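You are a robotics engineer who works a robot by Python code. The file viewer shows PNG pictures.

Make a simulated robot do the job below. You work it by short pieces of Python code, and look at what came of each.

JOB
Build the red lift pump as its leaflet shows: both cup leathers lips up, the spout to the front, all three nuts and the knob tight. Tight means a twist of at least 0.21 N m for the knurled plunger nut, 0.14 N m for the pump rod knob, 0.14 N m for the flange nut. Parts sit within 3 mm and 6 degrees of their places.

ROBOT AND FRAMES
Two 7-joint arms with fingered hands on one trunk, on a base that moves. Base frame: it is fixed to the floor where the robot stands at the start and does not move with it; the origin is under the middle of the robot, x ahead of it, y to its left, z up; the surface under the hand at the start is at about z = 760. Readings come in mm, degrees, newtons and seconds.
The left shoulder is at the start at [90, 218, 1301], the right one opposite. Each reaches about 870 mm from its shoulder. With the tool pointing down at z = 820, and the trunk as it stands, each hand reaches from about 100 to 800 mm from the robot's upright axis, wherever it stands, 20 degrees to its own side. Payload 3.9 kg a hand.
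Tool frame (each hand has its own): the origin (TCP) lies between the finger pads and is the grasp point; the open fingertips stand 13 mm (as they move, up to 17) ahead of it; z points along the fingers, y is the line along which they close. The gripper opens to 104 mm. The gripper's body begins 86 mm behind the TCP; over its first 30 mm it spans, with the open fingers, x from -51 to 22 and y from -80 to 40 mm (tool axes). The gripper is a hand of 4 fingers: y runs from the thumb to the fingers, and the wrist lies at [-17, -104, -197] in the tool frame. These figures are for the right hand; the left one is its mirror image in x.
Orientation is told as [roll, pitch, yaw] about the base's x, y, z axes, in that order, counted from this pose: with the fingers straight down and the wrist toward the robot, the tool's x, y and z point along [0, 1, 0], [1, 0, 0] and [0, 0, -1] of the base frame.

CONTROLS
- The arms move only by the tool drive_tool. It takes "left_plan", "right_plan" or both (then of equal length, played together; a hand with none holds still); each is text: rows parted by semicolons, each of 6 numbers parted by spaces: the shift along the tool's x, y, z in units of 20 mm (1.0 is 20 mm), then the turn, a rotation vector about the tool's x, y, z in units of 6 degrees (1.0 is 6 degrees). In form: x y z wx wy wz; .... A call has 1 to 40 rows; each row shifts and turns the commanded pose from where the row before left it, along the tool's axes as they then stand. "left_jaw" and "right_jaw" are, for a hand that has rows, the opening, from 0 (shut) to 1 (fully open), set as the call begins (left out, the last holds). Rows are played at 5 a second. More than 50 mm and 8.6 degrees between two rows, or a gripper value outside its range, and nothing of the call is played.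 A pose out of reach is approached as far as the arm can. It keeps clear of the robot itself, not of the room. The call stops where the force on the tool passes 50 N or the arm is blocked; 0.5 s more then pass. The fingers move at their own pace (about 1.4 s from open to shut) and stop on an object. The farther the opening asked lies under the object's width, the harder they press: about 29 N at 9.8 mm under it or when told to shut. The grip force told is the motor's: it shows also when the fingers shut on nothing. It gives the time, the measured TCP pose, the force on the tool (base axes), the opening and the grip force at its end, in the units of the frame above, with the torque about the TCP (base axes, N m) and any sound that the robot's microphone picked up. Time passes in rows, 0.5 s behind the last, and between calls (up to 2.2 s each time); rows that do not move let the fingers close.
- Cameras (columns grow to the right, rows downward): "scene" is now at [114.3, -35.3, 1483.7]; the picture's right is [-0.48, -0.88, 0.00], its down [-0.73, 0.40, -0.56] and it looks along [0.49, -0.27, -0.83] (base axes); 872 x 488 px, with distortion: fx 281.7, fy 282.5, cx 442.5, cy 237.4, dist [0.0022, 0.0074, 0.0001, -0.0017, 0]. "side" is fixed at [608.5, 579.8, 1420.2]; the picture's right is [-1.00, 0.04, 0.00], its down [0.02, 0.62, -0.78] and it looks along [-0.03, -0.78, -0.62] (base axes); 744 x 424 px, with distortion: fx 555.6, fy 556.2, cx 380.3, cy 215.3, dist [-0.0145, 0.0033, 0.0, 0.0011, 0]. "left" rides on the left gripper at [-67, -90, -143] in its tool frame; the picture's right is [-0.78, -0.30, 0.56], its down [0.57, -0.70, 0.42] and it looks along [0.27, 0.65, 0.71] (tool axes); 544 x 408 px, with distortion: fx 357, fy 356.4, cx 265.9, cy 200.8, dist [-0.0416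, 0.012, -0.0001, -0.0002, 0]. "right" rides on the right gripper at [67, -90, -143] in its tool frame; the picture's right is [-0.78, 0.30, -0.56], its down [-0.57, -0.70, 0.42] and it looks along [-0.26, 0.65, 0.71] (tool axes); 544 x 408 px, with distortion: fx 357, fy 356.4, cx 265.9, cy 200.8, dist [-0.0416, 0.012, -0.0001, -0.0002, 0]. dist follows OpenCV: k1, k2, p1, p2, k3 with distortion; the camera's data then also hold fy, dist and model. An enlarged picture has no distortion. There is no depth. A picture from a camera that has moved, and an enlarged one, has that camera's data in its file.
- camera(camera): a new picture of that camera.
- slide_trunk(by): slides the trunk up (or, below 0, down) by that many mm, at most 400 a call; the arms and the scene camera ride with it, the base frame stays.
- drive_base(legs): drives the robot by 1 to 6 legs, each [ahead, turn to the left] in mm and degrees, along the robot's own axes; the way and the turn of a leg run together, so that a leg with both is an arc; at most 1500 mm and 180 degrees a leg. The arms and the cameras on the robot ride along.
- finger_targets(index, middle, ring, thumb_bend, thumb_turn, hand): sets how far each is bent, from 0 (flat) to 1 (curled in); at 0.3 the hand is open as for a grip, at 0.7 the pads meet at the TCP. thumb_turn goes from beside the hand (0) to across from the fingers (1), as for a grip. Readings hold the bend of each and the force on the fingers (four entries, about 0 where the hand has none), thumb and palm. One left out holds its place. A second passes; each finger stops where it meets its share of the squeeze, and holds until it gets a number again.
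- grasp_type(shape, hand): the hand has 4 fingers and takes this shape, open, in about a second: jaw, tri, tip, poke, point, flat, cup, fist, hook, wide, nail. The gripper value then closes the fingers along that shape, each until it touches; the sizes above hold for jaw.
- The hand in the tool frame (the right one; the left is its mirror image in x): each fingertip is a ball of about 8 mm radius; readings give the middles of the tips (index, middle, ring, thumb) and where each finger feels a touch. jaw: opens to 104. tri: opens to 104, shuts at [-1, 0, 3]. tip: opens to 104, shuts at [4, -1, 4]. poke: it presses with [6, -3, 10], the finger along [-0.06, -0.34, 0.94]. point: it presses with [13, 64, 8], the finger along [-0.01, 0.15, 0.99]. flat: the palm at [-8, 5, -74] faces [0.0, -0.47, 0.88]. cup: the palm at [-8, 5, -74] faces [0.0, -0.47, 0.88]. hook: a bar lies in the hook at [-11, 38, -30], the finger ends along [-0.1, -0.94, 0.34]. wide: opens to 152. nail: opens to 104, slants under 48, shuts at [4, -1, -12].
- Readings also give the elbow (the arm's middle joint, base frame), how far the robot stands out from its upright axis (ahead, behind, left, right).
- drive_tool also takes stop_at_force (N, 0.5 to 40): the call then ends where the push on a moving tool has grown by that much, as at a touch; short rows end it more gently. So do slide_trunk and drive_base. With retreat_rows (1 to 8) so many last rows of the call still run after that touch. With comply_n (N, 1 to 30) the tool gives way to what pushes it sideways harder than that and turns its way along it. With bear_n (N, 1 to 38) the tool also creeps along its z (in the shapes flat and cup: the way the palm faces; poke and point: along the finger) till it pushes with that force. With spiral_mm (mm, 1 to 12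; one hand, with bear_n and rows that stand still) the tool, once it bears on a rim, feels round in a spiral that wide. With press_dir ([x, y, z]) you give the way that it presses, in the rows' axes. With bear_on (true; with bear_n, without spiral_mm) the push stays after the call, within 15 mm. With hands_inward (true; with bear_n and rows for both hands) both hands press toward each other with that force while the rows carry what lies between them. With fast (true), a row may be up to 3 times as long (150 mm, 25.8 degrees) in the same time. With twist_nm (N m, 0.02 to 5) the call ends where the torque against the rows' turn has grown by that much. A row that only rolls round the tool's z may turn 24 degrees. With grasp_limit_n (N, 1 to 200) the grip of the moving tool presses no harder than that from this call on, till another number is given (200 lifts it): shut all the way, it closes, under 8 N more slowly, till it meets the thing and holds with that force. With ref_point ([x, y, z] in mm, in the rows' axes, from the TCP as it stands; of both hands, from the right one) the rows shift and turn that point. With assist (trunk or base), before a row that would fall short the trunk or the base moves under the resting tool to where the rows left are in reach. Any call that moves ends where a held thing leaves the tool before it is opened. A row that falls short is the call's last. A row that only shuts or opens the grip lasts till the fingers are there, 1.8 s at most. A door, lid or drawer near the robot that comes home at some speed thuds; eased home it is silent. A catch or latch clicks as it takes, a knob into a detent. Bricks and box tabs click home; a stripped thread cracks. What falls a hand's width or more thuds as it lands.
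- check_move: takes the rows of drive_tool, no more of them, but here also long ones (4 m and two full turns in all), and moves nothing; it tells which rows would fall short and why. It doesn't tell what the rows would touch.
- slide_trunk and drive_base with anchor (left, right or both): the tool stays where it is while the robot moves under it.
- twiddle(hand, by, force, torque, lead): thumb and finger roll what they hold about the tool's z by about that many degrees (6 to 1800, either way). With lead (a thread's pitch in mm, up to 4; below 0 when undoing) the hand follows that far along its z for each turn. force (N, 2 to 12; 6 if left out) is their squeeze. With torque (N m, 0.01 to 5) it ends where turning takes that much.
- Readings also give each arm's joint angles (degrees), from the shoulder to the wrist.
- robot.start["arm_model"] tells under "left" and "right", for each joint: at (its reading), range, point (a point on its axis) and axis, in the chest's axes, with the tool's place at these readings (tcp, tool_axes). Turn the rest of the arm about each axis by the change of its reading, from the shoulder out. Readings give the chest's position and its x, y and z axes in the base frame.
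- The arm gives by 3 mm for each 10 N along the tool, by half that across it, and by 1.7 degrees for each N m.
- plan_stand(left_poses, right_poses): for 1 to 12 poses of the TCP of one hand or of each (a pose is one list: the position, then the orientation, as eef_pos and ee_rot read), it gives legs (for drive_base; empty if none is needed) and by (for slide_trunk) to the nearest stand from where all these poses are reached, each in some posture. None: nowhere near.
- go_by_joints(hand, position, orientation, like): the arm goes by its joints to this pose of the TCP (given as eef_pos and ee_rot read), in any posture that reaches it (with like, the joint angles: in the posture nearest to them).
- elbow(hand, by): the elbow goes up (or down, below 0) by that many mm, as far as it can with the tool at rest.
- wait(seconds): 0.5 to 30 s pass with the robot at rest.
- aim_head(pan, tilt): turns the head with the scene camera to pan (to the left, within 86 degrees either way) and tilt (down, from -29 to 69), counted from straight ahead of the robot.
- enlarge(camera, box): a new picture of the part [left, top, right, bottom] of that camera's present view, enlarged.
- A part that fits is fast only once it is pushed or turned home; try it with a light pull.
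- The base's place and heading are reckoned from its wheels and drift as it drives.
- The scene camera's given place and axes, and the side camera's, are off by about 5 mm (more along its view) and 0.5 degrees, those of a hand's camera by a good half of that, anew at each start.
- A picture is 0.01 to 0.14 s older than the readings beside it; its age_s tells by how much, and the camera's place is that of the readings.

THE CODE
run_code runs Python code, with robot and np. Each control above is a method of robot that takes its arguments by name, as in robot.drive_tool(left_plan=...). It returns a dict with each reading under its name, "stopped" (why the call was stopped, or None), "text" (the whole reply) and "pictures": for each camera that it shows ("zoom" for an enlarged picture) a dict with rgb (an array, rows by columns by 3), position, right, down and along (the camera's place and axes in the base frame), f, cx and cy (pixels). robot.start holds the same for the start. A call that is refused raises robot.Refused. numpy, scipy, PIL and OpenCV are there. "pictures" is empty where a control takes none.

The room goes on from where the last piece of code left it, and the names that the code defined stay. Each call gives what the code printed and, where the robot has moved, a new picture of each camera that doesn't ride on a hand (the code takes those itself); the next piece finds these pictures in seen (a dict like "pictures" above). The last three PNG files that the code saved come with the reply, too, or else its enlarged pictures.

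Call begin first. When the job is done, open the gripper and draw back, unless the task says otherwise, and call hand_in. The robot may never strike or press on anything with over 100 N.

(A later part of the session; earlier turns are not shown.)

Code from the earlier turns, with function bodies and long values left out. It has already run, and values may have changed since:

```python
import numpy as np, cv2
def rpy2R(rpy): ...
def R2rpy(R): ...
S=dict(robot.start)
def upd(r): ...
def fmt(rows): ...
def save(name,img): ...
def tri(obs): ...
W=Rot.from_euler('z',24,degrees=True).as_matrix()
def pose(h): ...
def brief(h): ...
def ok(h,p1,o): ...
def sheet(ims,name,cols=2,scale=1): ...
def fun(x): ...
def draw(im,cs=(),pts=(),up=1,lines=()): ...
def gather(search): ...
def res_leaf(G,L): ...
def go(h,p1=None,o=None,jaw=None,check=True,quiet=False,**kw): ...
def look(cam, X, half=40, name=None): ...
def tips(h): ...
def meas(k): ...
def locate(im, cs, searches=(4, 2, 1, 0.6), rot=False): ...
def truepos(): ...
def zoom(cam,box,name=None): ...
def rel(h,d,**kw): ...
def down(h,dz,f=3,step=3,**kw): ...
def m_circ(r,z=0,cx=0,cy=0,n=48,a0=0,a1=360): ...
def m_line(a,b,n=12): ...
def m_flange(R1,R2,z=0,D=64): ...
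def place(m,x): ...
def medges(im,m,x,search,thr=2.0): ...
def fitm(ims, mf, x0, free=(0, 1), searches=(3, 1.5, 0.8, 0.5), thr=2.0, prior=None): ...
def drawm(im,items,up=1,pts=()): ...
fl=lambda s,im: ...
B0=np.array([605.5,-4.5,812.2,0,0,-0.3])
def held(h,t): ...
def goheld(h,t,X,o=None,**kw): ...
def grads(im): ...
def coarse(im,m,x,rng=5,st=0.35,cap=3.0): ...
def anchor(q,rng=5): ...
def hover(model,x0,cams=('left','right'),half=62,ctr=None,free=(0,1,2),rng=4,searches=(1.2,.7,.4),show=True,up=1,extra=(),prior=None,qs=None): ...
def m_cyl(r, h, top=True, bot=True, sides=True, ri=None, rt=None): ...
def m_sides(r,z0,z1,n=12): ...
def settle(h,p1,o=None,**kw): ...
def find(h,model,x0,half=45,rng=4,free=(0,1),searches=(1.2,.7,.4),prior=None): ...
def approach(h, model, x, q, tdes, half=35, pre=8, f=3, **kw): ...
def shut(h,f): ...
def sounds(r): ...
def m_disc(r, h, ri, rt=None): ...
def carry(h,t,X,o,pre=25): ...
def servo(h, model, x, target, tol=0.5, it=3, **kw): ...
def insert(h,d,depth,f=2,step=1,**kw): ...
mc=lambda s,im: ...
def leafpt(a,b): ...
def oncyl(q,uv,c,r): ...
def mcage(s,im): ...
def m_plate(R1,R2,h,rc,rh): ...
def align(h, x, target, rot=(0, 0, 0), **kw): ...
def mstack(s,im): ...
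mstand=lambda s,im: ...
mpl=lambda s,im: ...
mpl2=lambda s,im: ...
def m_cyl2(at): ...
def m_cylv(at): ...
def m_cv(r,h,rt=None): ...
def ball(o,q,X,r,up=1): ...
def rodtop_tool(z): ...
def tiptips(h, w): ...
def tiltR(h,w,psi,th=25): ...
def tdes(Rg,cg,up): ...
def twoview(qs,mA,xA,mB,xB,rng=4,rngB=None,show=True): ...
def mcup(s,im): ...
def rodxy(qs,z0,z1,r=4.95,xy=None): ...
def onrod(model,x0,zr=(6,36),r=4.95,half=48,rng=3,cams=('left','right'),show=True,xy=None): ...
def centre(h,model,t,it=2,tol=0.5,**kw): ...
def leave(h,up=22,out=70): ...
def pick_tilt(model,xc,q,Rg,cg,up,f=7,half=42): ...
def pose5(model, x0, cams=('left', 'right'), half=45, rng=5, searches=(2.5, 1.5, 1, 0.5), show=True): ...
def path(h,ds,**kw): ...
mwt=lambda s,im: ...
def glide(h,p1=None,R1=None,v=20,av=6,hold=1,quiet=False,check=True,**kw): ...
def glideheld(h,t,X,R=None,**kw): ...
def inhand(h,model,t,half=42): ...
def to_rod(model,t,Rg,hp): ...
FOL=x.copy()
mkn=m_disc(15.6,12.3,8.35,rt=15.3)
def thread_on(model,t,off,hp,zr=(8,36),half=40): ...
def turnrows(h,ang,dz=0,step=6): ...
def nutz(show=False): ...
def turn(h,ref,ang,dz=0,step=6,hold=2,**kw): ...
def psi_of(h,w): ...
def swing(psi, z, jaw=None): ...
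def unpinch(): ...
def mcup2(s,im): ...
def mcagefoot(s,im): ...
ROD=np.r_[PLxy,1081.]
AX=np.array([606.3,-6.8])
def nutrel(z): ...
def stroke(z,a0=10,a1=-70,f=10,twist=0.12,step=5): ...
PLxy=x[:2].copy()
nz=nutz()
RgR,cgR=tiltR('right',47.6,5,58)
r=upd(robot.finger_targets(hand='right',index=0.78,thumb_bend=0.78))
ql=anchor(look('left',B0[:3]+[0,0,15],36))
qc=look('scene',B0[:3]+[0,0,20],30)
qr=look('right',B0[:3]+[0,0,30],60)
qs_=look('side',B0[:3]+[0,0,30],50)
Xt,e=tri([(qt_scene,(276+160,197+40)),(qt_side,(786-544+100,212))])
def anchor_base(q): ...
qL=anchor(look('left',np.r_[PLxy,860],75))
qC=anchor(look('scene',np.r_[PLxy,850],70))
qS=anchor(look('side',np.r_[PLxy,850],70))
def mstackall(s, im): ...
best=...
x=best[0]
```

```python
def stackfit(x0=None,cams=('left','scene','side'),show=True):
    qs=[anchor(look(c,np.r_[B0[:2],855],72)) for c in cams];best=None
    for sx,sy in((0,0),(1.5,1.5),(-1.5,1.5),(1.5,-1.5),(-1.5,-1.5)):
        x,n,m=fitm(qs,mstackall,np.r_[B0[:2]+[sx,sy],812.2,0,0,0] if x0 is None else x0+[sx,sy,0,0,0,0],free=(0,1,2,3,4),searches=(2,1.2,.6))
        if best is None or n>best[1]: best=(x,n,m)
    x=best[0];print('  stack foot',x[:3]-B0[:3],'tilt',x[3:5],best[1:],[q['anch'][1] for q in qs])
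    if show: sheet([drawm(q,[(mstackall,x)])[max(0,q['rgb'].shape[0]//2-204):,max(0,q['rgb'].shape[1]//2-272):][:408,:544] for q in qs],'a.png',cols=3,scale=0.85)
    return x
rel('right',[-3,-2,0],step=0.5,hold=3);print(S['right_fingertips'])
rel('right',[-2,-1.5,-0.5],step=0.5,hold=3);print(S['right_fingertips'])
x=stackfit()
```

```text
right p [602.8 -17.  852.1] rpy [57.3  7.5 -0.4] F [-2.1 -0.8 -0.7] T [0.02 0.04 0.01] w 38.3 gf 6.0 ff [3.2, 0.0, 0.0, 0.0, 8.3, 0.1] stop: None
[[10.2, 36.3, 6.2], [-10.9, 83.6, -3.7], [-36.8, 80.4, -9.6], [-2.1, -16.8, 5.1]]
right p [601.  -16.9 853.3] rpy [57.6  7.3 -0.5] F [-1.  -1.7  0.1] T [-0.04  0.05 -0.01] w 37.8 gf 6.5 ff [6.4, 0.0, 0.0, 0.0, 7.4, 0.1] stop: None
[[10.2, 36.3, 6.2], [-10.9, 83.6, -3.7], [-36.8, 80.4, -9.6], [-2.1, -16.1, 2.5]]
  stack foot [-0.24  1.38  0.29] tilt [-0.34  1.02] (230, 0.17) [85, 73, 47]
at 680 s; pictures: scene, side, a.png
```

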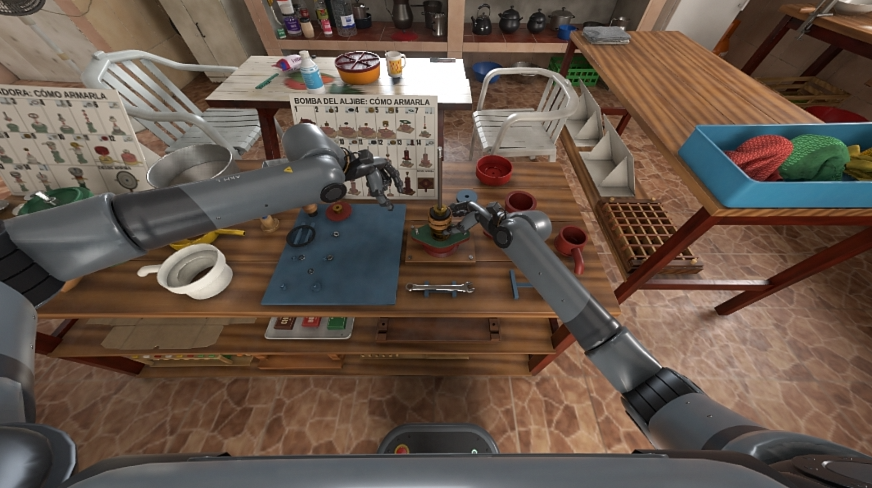

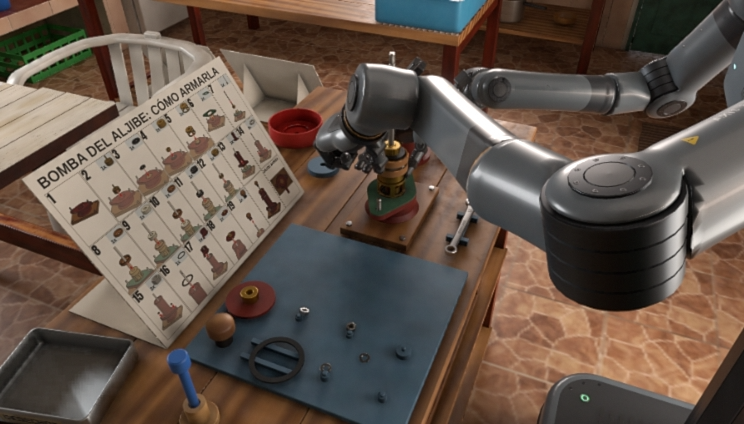

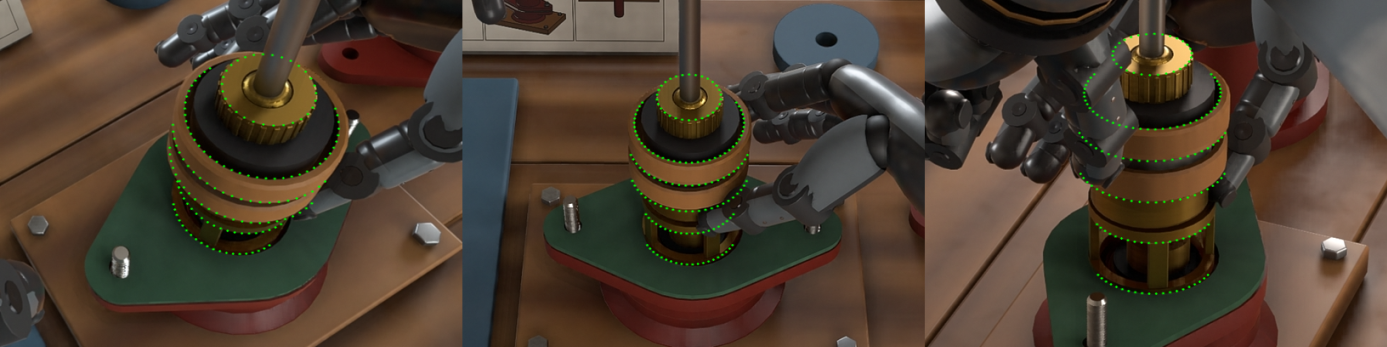

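```python
upd(robot.finger_targets(hand='right',index=0.36,thumb_bend=0.36));upd(robot.wait(seconds=0.7));print(tips('right')[[0,3]]-np.r_[PLxy,0]);brief('right')
glideheld('right',cgR,np.r_[PLxy+[0,-3],975],RgR,v=8,stop_at_force=3)
glideheld('right',cgR,[590,-120,1020],RgR,v=15)
x=stackfit();PLxy=x[:2].copy()
glide('right',[560,-190,1130],[0,-20,45])
r=upd(robot.grasp_type(shape='flat',hand='right'));print(S['right_fingertips'],S['right_joint angles'])
save('b.png',look('scene',held('right',[0,20,-60]),130)['rgb'])
```

```text
[[ 48.71  -0.73 854.36]
 [-56.2   -6.87 858.22]]
right p [601.4 -15.4 852.8] rpy [57.5  7.3 -0.4] F [-0.1 -0.  -0.7] T [ 0.01 -0.01  0.  ] w 90.5 gf 0.1 ff [0.1, 0.0, 0.0, 0.1, 0.1, 0.0] stop: None
right p [604.5 -13.8 973.9] rpy [57.5  7.3 -0.4] F [-0.1  0.1  0.6] T [-0.05  0.02 -0.04] w 90.5 gf 0.0 ff [0.1, 0.1, 0.0, 0.1, 0.0, 0.0] stop: None
right p [ 590.3 -125.5 1017. ] rpy [57.2  7.2 -0.6] F [ 0.1 -0.1 -0.3] T [ 0.03 -0.03  0.  ] w 90.5 gf 0.0 ff [0.0, 0.0, 0.0, 0.1, 0.0, 0.0] stop: None
  stack foot [ 0.19  1.66 -0.19] tilt [0.01 0.6 ] (230, 0.18) [93, 134, 85]
right p [ 560.1 -191.1 1130.1] rpy [ -0.2 -20.   45. ] F [-0.4  0.1  0.3] T [ 0.02 -0.    0.01] w 90.4 gf 0.1 ff [0.1, 0.1, 0.0, 0.1, 0.1, 0.0] stop: None
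[[16.0, 92.3, -20.1], [-10.9, 105.2, -17.8], [-37.6, 94.4, -21.8], [50.4, 50.9, -44.2]] [23.2, 56.3, -0.3, 126.0, 76.4, -69.3, 0.5]
at 697 s; pictures: scene, side, a.png, b.png
```

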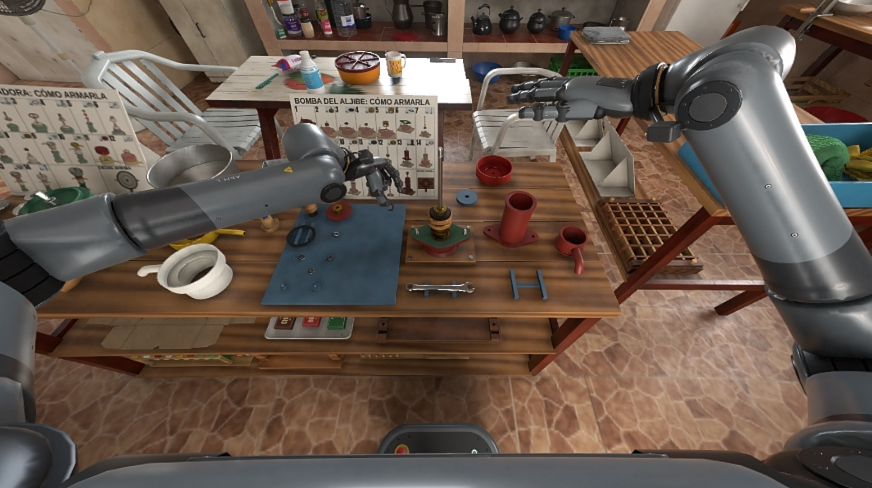

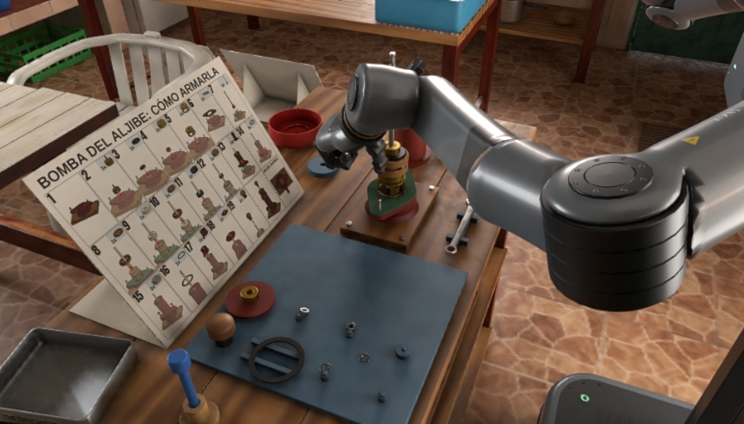

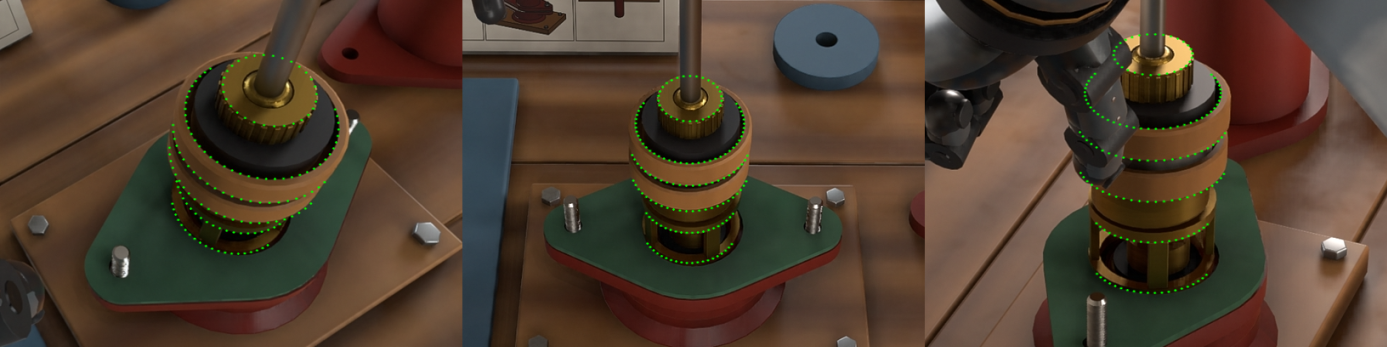

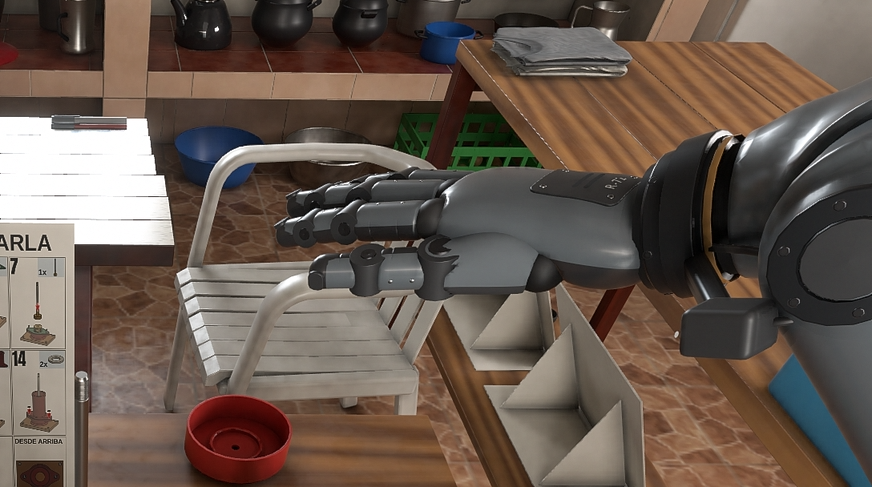

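```python
PALM=np.array([-8,5,-74.]);Rp=rpy2R([0,-28.1,45]);print(Rp@np.array([0,-0.47,0.88]))
ROD=np.r_[PLxy+[0.8,0],1081.]
glideheld('right',PALM,[560,-120,1135],Rp,quiet=True);glideheld('right',PALM,ROD+[0,0,45],Rp,v=12);print(S['right_joint angles'],W@S['right_elbow'])
glideheld('right',PALM,ROD+[0,0,14],Rp,v=5,stop_at_force=2)
r=down('right',24,2,step=1);print(held('right',PALM)-ROD,[l for l in r['text'].split('\n') if 'touch' in l])
sheet([look('right',ROD,60)['rgb'],look('scene',ROD,90)['rgb'][40:450,160:704],look('side',ROD,70)['rgb'][:410,100:644]],'a.png',cols=3,scale=0.85)
```

```text
[-0. -0. -1.]
right p [ 622.    23.3 1057.5] rpy [ -0.3 -27.8  44.9] F [ 0.4 -0.4 -0.4] T [ 0.01  0.01 -0.02] w 0.1 gf 0.0 ff [0.1, 0.0, 0.0, 0.1, 0.0, 0.1] stop: None
[36.7, 29.8, -33.1, 112.3, 37.0, -54.9, 14.1] [ 268.84 -329.44 1025.  ]
right p [ 621.9   25.3 1028.9] rpy [  0.2 -28.2  45.4] F [-0.2  0.5 -0.6] T [-0.02 -0.04  0.  ] w 0.1 gf 0.1 ff [0.1, 0.1, 0.0, 0.0, 0.0, 0.0] stop: None
right p [ 622.3   24.4 1009.5] rpy [  0.1 -28.1  45.4] F [-0.1  0.6  1.6] T [-0.07  0.04  0.03] w 0.1 gf 0.1 ff [0.0, 0.1, 0.1, 0.0, 0.1, 1.7] stop: stopped in row 22 (right hand): the force on the tool changed by as much as was asked; the commanded pose now lies on the row's line, as far along as the tool got
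[ 0.2  -0.13 -3.88] []
at 710 s; pictures: scene, side, a.png
```

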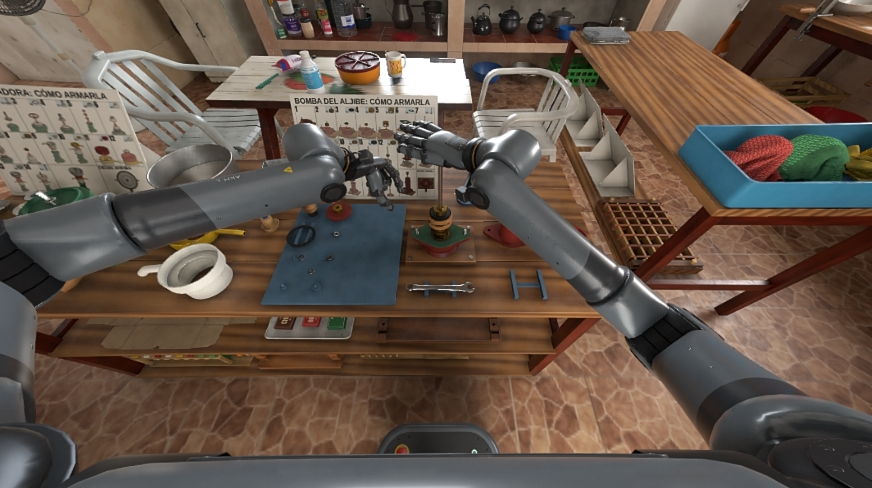

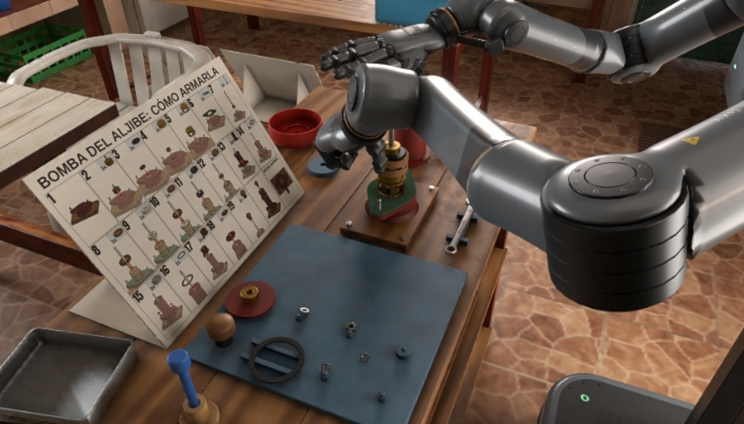

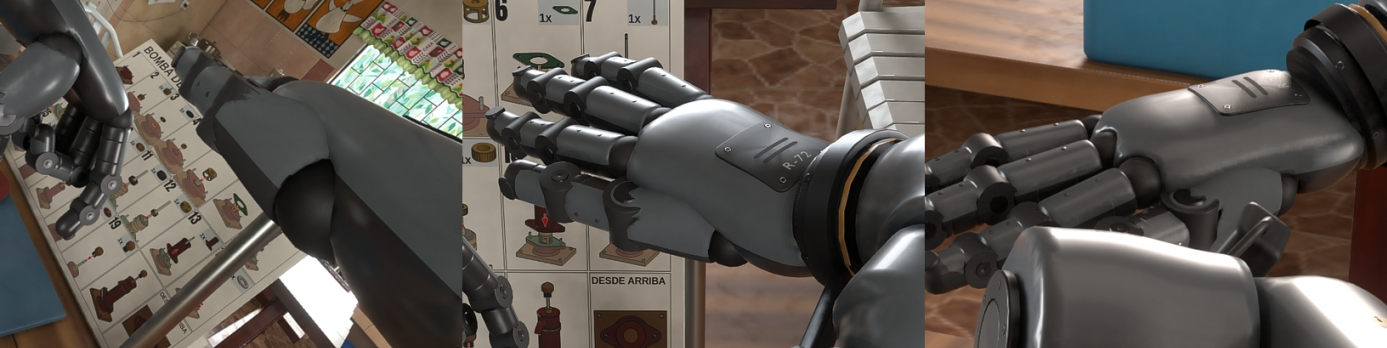

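```python
r=upd(robot.drive_tool(right_plan=fmt([np.zeros(6)]*6),bear_n=12,bear_on=True));brief('right');x=stackfit(show=False)
if np.hypot(*x[3:5])<1.5 and np.hypot(*S['right_contact_force'][:2])<3:
    r=upd(robot.drive_tool(right_plan=fmt([np.zeros(6)]*6),bear_n=25,bear_on=True));brief('right')
x=stackfit();print(held('right',PALM)-ROD)
```

```text
right p [ 621.8   26.  1007. ] rpy [ -0.2 -28.2  45.5] F [ 1.5  0.8 13. ] T [-0.33  0.23  0.02] w 0.1 gf 0.2 ff [0.0, 0.0, 0.0, 0.1, 0.0, 13.3] stop: None
  stack foot [ 0.15  1.43 -0.52] tilt [-0.07  0.54] (236, 0.16) [99, 129, 84]
right p [ 621.5   25.2 1007.1] rpy [ -0.7 -28.2  45.7] F [ 2.5 -0.3 24.4] T [-0.58  0.47  0.04] w 0.1 gf 0.0 ff [0.1, 0.1, 0.0, 0.1, 0.0, 26.0] stop: None
  stack foot [ 0.04  1.52 -0.41] tilt [-0.06  0.34] (241, 0.17) [94, 129, 92]
[-1.29  1.14 -6.24]
at 713 s; pictures: scene, side, a.png
```

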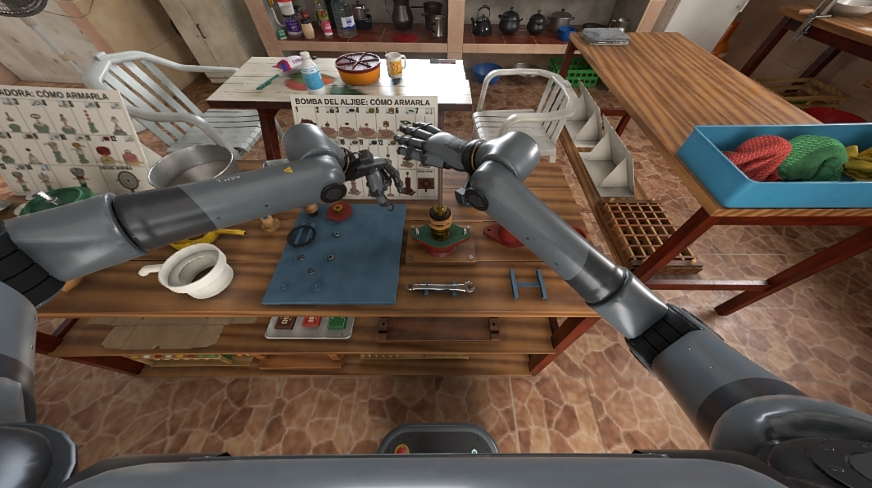

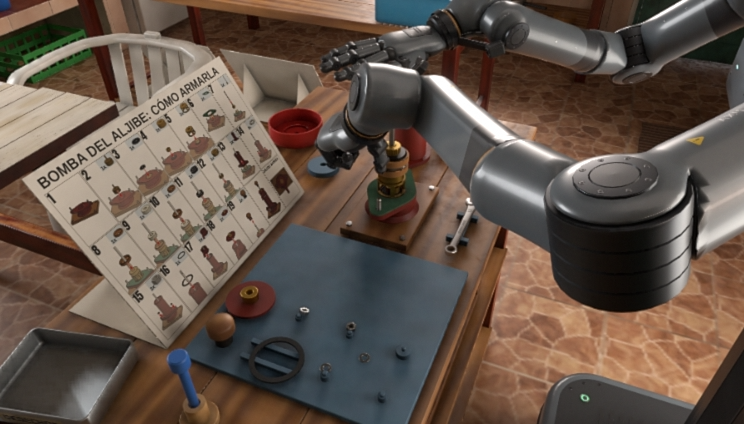

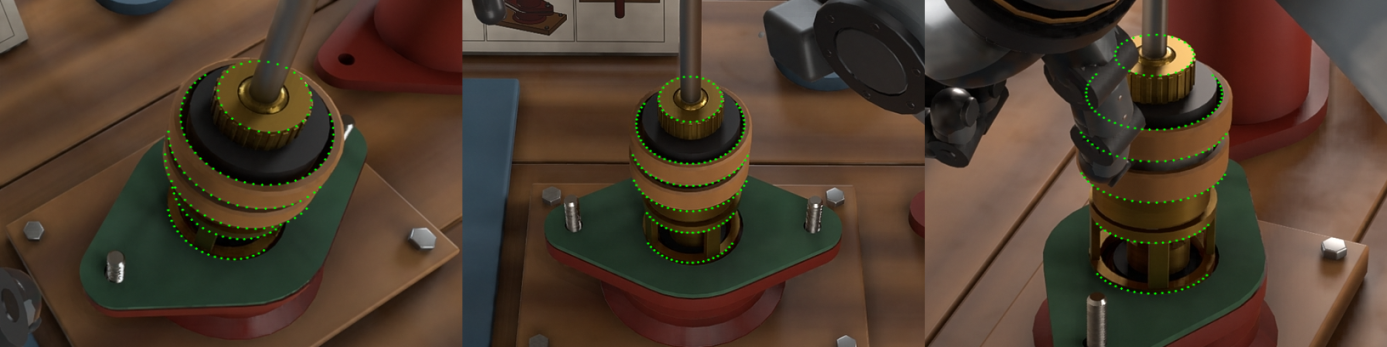

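```python
import inspect,time
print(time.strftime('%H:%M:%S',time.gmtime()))
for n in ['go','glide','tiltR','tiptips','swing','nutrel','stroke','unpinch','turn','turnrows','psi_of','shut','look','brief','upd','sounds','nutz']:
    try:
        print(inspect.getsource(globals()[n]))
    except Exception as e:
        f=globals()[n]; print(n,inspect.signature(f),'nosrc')
brief('left');brief('right');print(AX,PLxy,FOL,nz)
ims=[look('side',[605,-3,920],70),look('scene',[605,-3,920],70),look('left',[605,-3,910],50)]
sheet(ims,'a.png',3,1)
```

```text
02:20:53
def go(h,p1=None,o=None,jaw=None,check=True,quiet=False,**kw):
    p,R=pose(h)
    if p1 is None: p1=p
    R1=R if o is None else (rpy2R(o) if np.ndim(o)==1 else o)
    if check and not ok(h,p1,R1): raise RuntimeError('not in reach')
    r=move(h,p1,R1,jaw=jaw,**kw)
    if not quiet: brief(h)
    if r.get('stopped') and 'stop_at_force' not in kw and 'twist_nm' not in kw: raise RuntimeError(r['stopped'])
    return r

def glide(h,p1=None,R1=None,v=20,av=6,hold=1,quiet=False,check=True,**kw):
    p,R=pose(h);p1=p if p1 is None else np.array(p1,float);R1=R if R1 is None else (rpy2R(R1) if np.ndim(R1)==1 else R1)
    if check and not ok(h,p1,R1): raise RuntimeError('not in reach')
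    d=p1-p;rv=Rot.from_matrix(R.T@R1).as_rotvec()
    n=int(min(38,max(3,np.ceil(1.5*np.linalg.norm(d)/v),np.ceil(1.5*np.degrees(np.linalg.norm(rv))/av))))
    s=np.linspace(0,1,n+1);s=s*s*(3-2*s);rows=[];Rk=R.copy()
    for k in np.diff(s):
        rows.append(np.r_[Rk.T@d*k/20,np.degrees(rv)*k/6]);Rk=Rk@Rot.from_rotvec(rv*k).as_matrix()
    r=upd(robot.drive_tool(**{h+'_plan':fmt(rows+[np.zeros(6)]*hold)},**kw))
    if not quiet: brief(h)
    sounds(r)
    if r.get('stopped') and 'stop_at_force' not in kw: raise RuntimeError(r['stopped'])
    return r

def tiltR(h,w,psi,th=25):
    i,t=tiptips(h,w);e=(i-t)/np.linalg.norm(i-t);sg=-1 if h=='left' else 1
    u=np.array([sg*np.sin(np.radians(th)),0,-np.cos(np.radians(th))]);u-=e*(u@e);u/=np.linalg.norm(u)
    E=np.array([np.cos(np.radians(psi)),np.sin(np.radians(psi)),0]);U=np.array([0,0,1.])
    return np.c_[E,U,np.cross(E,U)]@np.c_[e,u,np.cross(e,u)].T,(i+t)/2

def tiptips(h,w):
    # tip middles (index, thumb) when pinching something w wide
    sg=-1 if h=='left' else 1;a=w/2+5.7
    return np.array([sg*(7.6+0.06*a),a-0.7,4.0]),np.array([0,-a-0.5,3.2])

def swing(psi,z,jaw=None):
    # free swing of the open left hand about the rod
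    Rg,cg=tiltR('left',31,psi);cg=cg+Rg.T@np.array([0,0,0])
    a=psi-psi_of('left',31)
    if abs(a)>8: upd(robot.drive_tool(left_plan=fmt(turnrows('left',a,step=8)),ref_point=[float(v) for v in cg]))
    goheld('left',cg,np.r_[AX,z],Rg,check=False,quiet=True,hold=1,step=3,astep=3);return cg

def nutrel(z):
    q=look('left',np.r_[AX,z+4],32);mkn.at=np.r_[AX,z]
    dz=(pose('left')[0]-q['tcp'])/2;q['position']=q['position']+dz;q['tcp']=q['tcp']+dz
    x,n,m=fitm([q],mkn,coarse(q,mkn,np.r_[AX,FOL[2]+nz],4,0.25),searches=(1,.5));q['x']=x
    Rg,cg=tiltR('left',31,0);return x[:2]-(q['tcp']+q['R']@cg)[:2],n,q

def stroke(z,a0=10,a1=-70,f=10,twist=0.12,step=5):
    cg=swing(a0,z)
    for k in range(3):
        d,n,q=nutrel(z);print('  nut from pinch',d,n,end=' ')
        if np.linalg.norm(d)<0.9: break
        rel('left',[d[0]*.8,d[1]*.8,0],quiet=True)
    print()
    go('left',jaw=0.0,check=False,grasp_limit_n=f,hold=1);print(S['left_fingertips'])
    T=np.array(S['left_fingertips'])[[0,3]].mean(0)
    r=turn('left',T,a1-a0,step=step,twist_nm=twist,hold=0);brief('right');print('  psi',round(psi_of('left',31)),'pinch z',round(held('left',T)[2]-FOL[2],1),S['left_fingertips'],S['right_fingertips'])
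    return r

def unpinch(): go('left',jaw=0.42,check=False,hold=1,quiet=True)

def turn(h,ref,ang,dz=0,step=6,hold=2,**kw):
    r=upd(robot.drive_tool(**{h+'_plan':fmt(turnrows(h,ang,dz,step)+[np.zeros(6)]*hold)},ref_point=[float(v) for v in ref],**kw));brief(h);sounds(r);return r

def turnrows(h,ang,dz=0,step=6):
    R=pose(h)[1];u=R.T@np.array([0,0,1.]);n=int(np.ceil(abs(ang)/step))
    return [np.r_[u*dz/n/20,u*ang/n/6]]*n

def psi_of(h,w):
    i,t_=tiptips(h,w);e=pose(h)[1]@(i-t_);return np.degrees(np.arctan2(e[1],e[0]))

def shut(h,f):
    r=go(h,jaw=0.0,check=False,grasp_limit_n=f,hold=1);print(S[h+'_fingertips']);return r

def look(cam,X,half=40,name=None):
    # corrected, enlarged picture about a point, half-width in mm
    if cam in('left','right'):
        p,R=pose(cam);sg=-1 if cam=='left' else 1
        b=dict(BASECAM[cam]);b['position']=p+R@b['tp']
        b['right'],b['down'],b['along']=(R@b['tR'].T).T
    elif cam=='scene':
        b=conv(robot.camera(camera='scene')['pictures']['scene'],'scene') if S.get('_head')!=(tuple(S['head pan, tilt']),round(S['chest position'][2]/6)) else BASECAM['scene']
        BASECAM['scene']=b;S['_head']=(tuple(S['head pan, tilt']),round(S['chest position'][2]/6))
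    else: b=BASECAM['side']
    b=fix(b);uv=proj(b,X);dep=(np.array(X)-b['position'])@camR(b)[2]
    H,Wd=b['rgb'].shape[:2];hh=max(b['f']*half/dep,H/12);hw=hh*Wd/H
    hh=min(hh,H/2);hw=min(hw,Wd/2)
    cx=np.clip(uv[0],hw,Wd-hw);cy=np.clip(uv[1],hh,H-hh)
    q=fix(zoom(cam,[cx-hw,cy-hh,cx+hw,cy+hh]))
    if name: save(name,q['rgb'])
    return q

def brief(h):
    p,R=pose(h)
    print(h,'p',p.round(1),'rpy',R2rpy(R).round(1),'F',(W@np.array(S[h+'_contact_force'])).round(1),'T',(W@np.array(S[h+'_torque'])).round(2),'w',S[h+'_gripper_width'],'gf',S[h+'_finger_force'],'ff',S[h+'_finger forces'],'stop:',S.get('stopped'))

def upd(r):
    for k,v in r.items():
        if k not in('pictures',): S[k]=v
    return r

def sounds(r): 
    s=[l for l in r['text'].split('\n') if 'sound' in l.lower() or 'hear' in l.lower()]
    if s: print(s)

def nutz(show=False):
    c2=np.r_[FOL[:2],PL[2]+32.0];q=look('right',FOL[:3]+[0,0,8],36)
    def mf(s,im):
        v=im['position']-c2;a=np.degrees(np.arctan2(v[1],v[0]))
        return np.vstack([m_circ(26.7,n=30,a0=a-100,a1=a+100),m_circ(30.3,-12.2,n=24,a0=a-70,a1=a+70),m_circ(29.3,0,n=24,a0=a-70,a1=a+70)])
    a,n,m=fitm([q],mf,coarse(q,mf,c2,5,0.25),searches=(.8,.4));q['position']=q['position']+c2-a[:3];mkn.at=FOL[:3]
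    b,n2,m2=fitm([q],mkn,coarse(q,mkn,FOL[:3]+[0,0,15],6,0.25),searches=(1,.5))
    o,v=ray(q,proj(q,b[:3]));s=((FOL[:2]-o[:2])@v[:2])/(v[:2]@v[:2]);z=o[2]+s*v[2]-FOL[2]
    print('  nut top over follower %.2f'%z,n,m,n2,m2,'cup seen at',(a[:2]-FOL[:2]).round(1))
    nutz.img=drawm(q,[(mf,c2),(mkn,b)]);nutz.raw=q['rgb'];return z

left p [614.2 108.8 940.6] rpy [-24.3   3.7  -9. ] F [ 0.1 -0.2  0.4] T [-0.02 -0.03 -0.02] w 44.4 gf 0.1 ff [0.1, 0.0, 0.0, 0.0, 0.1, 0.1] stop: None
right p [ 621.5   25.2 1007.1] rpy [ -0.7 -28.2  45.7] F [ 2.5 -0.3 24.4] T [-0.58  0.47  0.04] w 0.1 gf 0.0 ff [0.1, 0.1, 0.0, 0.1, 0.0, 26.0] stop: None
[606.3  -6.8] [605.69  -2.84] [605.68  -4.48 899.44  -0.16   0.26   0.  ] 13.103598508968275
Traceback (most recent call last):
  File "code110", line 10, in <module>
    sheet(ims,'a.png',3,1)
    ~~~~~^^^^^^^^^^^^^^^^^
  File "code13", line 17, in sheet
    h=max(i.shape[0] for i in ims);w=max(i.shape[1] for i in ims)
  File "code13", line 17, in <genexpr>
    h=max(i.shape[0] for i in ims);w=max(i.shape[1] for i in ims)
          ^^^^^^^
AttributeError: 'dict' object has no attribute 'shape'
at 713 s; pictures: 1048_zoom.png, 1049_zoom.png, 1050_zoom.png
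```

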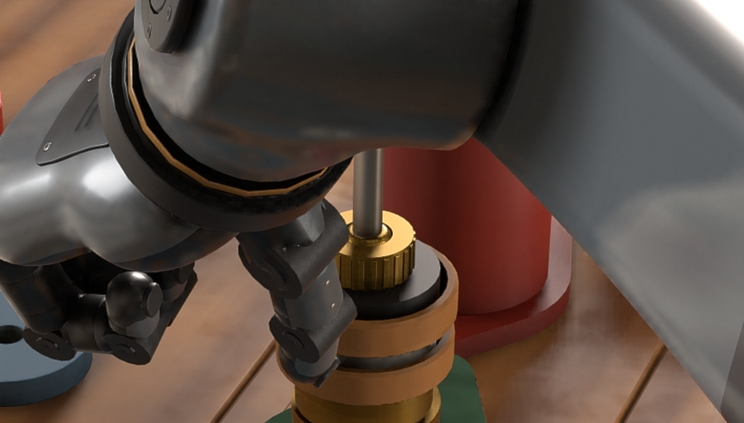

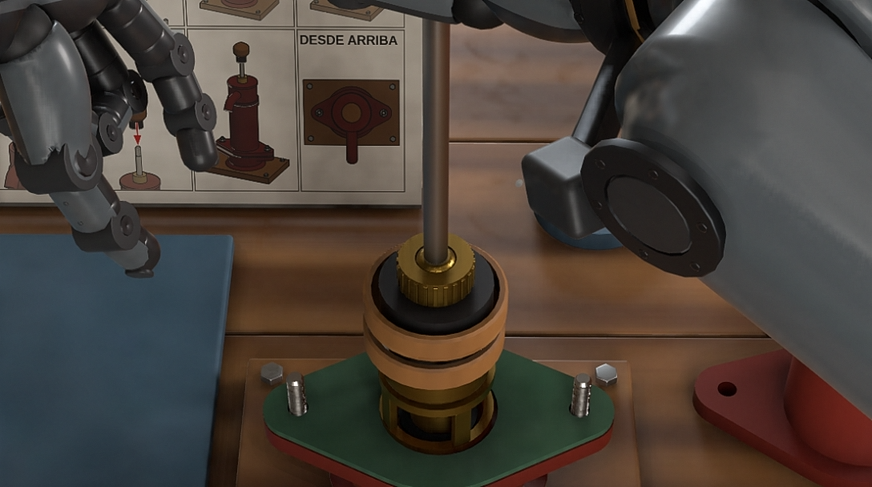

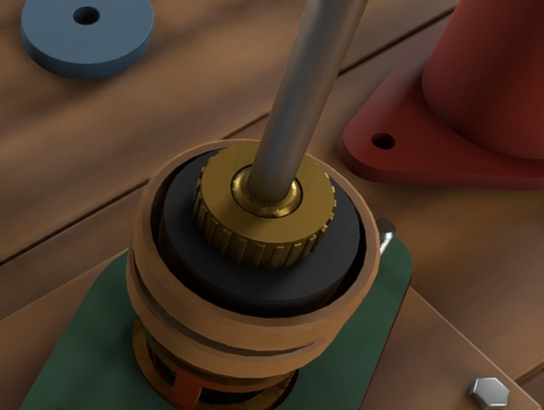

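```python
TH=45
AX=np.array(PLxy)+[1.5,-1]
def handpts(h,p,R):
    sg=-1 if h=='left' else 1
    L=[([67,-90,-143],32),([-17,-104,-197],50),([-15,-60,-150],45),([-15,-20,-100],40),([-10,20,-70],35),([0,-55,-60],25),([-17,-140,-260],50)]
    return [(p+R@np.array([sg*a[0],a[1],a[2]]),r) for a,r in L]
pr,Rr=pose('right');HR=handpts('right',pr,Rr)
for a,r in HR: print(a.round(0),r)
print([ (pr+Rr@np.array(t)).round(0) for t in S['right_fingertips']])
for th in (35,45):
  for psi in (25,15,0,-15,-30,-45,-60):
    Rg,cg=tiltR('left',31,psi,th);p=np.r_[AX,909]-Rg@cg
    HL=handpts('left',p,Rg)
    d=min(np.linalg.norm(a-b)-r-s for a,r in HL for b,s in HR)
    print(th,psi,R2rpy(Rg).round(0),ok('left',p,Rg),round(d),HL[0][0].round(0))
print(S['left_joints'] if 'left_joints' in S else [k for k in S])
```

```text
[ 470.  -32. 1090.] 32
[ 503. -117. 1132.] 50
[ 544.  -73. 1111.] 45
[ 586.  -31. 1086.] 40
[ 617.    8. 1078.] 35
[ 567.  -29. 1034.] 25
[ 459. -161. 1170.] 50
[array([ 661.,   88., 1069.]), array([ 688.,   78., 1074.]), array([ 701.,   51., 1075.]), array([ 612.,   74., 1075.])]
35 25 [-34.   6.  35.] True -14 [ 530.  -22. 1074.]
35 15 [-34.   6.  25.] True -9 [ 528.   -8. 1074.]
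35 0 [-34.   6.  10.] True 0 [ 530.   12. 1074.]
35 -15 [-34.   6.  -5.] True 9 [ 537.   32. 1074.]
35 -30 [-34.   6. -20.] True 13 [ 548.   49. 1074.]
35 -45 [-34.   6. -35.] True 9 [ 564.   62. 1074.]
left hand would fall short: row 6 (row 6: the arm would meet the other arm; short by 5.0 mm and 2.0 degrees; the last pose is in reach with the trunk moved by -50.0 mm; with assist the robot looks for a place from which the rows are in reach)
35 -60 [-34.   6. -50.] False 6 [ 583.   71. 1074.]
45 25 [-44.   8.  34.] True 0 [ 518.    4. 1069.]
45 15 [-44.   8.  24.] True 11 [ 521.   19. 1069.]
45 0 [-44.   8.   9.] True 21 [ 530.   41. 1069.]
45 -15 [-44.   8.  -6.] True 23 [ 544.   59. 1069.]
45 -30 [-44.   8. -21.] True 19 [ 562.   73. 1069.]
45 -45 [-44.   8. -36.] True 15 [ 584.   82. 1069.]
45 -60 [-44.   8. -51.] True 12 [ 607.   85. 1069.]
['stopped', 'text', 'clock', 'left_eef_pos', 'left_ee_rot', 'left_contact_force', 'left_torque', 'left_gripper_width', 'left_finger_force', 'left_shape', 'left_bend', 'left_finger forces', 'left_fingertips', 'left_joint angles', 'left_elbow', 'right_eef_pos', 'right_ee_rot', 'right_contact_force', 'right_torque', 'right_gripper_width', 'right_finger_force', 'right_shape', 'right_bend', 'right_finger forces', 'right_fingertips', 'right_joint angles', 'right_elbow', 'trunk travel left (down, up)', 'robot x, y, heading', 'stands out', 'chest position', 'chest axes', 'head pan, tilt', 'pictures', 'arm_model', "left joints allow a turn about the tool's z of", 'left_mean force', 'right_mean force', 'left hand out of reach, approached as far as the arm can', "right joints allow a turn about the tool's z of", 'left_touch', 'stopped in row 9 (left hand)', 'stopped in row 19 (left hand)', 'stopped in row 25 (left hand)', '_head', 'stopped in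 row 8 (left hand)', 'right_touch', 'stopped in row 17 (right hand)', 'stopped in row 3 (right hand)', 'stopped in row 4 (right hand)', 'stopped in row 39 (left hand)', 'stopped in row 35 (left hand)', 'stopped in row 33 (left hand)', 'stopped in row 21 (left hand)', 'stopped in row 22 (right hand)', 'right_still pressing with']
at 713 s; pictures: scene, side
```

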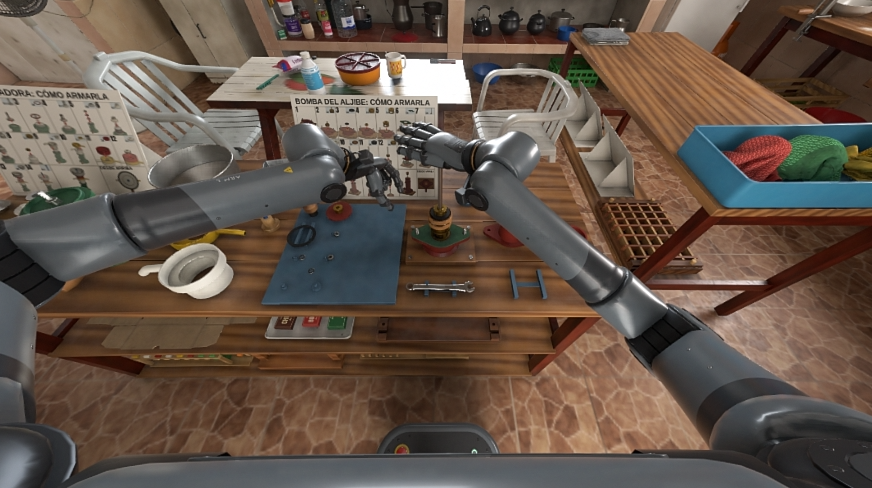

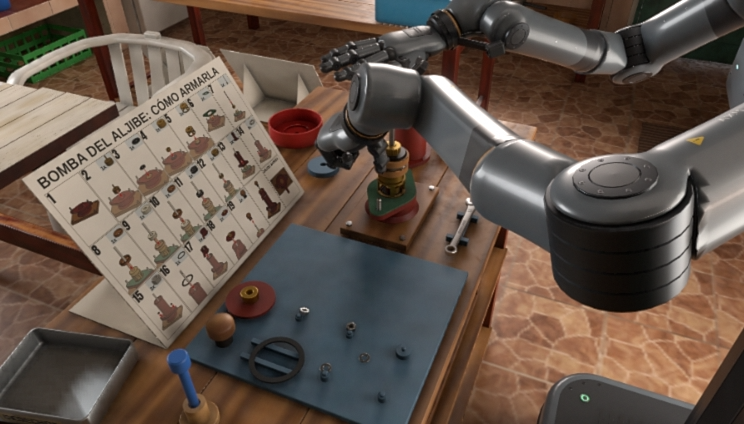

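```python
def swing(psi,z,jaw=None):
    Rg,cg=tiltR('left',31,psi,TH)
    a=psi-psi_of('left',31)
    if abs(a)>8: upd(robot.drive_tool(left_plan=fmt(turnrows('left',a,step=7)),ref_point=[float(v) for v in cg]))
    goheld('left',cg,np.r_[AX,z],Rg,check=False,quiet=True,hold=1,step=3,astep=3);return cg
def nutrel(z):
    q=look('left',np.r_[AX,z+4],32);mkn.at=np.r_[AX,z]
    dz=(pose('left')[0]-q['tcp'])/2;q['position']=q['position']+dz;q['tcp']=q['tcp']+dz
    x,n,m=fitm([q],mkn,coarse(q,mkn,np.r_[AX,FOL[2]+nz],4,0.25),searches=(1,.5));q['x']=x
    Rg,cg=tiltR('left',31,0,TH);return x[:2]-(q['tcp']+q['R']@cg)[:2],n,q
print(S['left_fingertips'])
Rg,cg=tiltR('left',31,0,TH)
for t in S['left_fingertips']: print((Rg@(np.array(t)-cg)).round(1))
glideheld('left',cg,np.r_[AX+[0,70],925],Rg)
ims=[look('side',[605,20,920],100)['rgb'],look('scene',[605,20,920],100)['rgb'],look('left',[605,-3,910],50)['rgb']]
sheet(ims,'a.png',2,1)
```

```text
[[-8.8, 27.8, 3.9], [10.4, -4.2, -45.7], [29.3, -6.6, -54.0], [0.1, -31.8, 3.5]]
[28.7  1.3 -0.9]
[-7.5 44.2 25.6]
[-13.9  62.8  18.9]
[-31.5  -1.8   1. ]
left p [609.7  71.1 924.2] rpy [-43.6   7.7   9.5] F [-0.2  0.4  0. ] T [-0.02  0.01  0.  ] w 44.4 gf 0.1 ff [0.0, 0.1, 0.0, 0.0, 0.0, 0.0] stop: None
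at 716 s; pictures: scene, side, a.png
```

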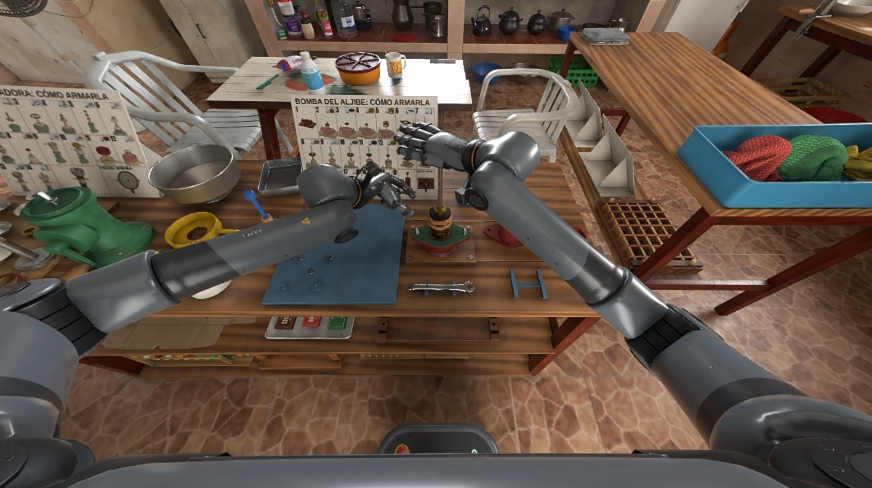

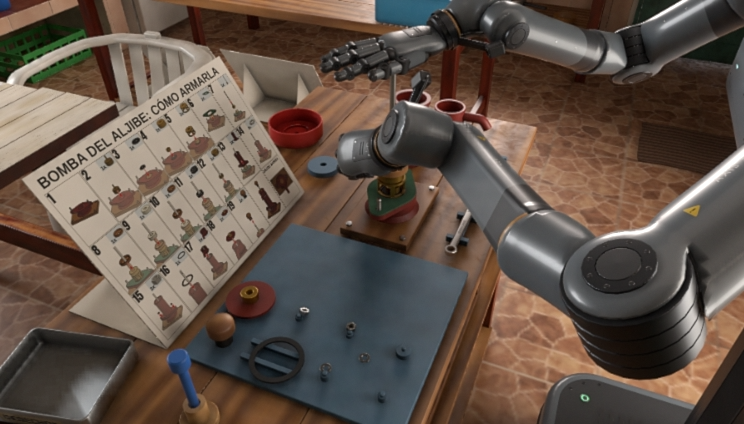

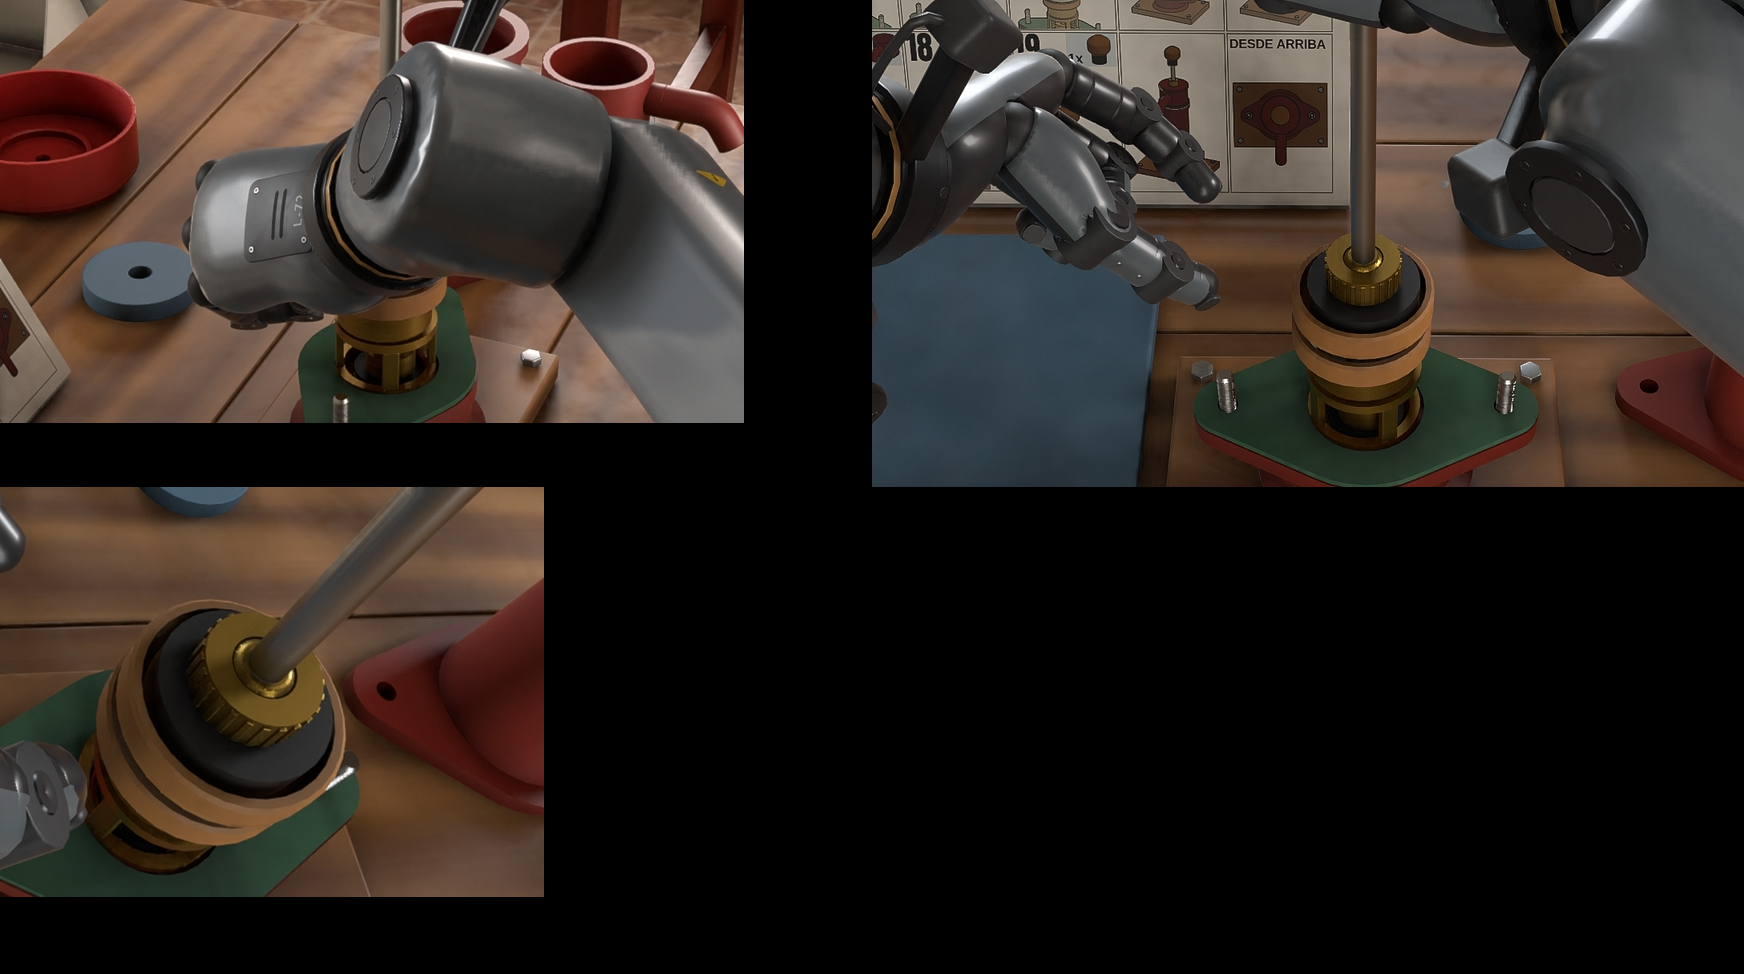

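```python
goheld('left',cg,np.r_[AX+[0,10],918],Rg,stop_at_force=2,step=8)
goheld('left',cg,np.r_[AX,916],Rg,stop_at_force=2,step=3)
d,n,q=nutrel(910);print(d,n,q['x'])
ims=[drawm(q,[(mkn,q['x'])]),look('scene',[605,0,915],50)['rgb']]
r=down('left',9,1.5,1);print('pinch z',held('left',cg)[2]-FOL[2],S.get('left_touch'),S['left_fingertips']);brief('right')
ims+=[look('left',[605,-3,910],40)['rgb'],look('scene',[605,0,915],50)['rgb']]
sheet(ims,'a.png',2,1)
```

```text
left p [606.   11.9 916.5] rpy [-43.7   7.6   9.4] F [-0.1 -0.6 -0.5] T [-0.03 -0.    0.02] w 44.4 gf 0.0 ff [0.0, 0.0, 0.1, 0.0, 0.0, 0.1] stop: None
left p [607.3   2.1 914.9] rpy [-43.9   7.2   9.1] F [ 0.2 -0.2  0. ] T [-0.02 -0.02 -0.01] w 44.4 gf 0.1 ff [0.0, 0.0, 0.0, 0.1, 0.0, 0.0] stop: None
[ 1.11 -0.71] 59 [608.47  -4.51 912.54   0.     0.     0.  ]
left p [607.1   3.5 906.3] rpy [-43.9   7.3   9.1] F [ 0.2 -0.5  0.9] T [-0.01 -0.03  0.  ] w 44.4 gf 0.1 ff [0.0, 0.0, 0.0, 0.0, 0.0, 0.1] stop: None
pinch z 7.418628533669448 [[-7.4, 10.8, 4.4], None, None, [0.5, -17.7, 2.1]] [[-8.8, 27.8, 3.9], [10.4, -4.2, -45.7], [29.3, -6.6, -54.0], [0.1, -31.8, 3.5]]
right p [ 621.4   25.1 1007. ] rpy [ -0.6 -28.2  45.7] F [ 1.7  0.1 24.8] T [-0.61  0.43  0.13] w 0.1 gf 0.1 ff [0.0, 0.0, 0.0, 0.0, 0.0, 25.6] stop: None
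at 722 s; pictures: scene, side, a.png
```

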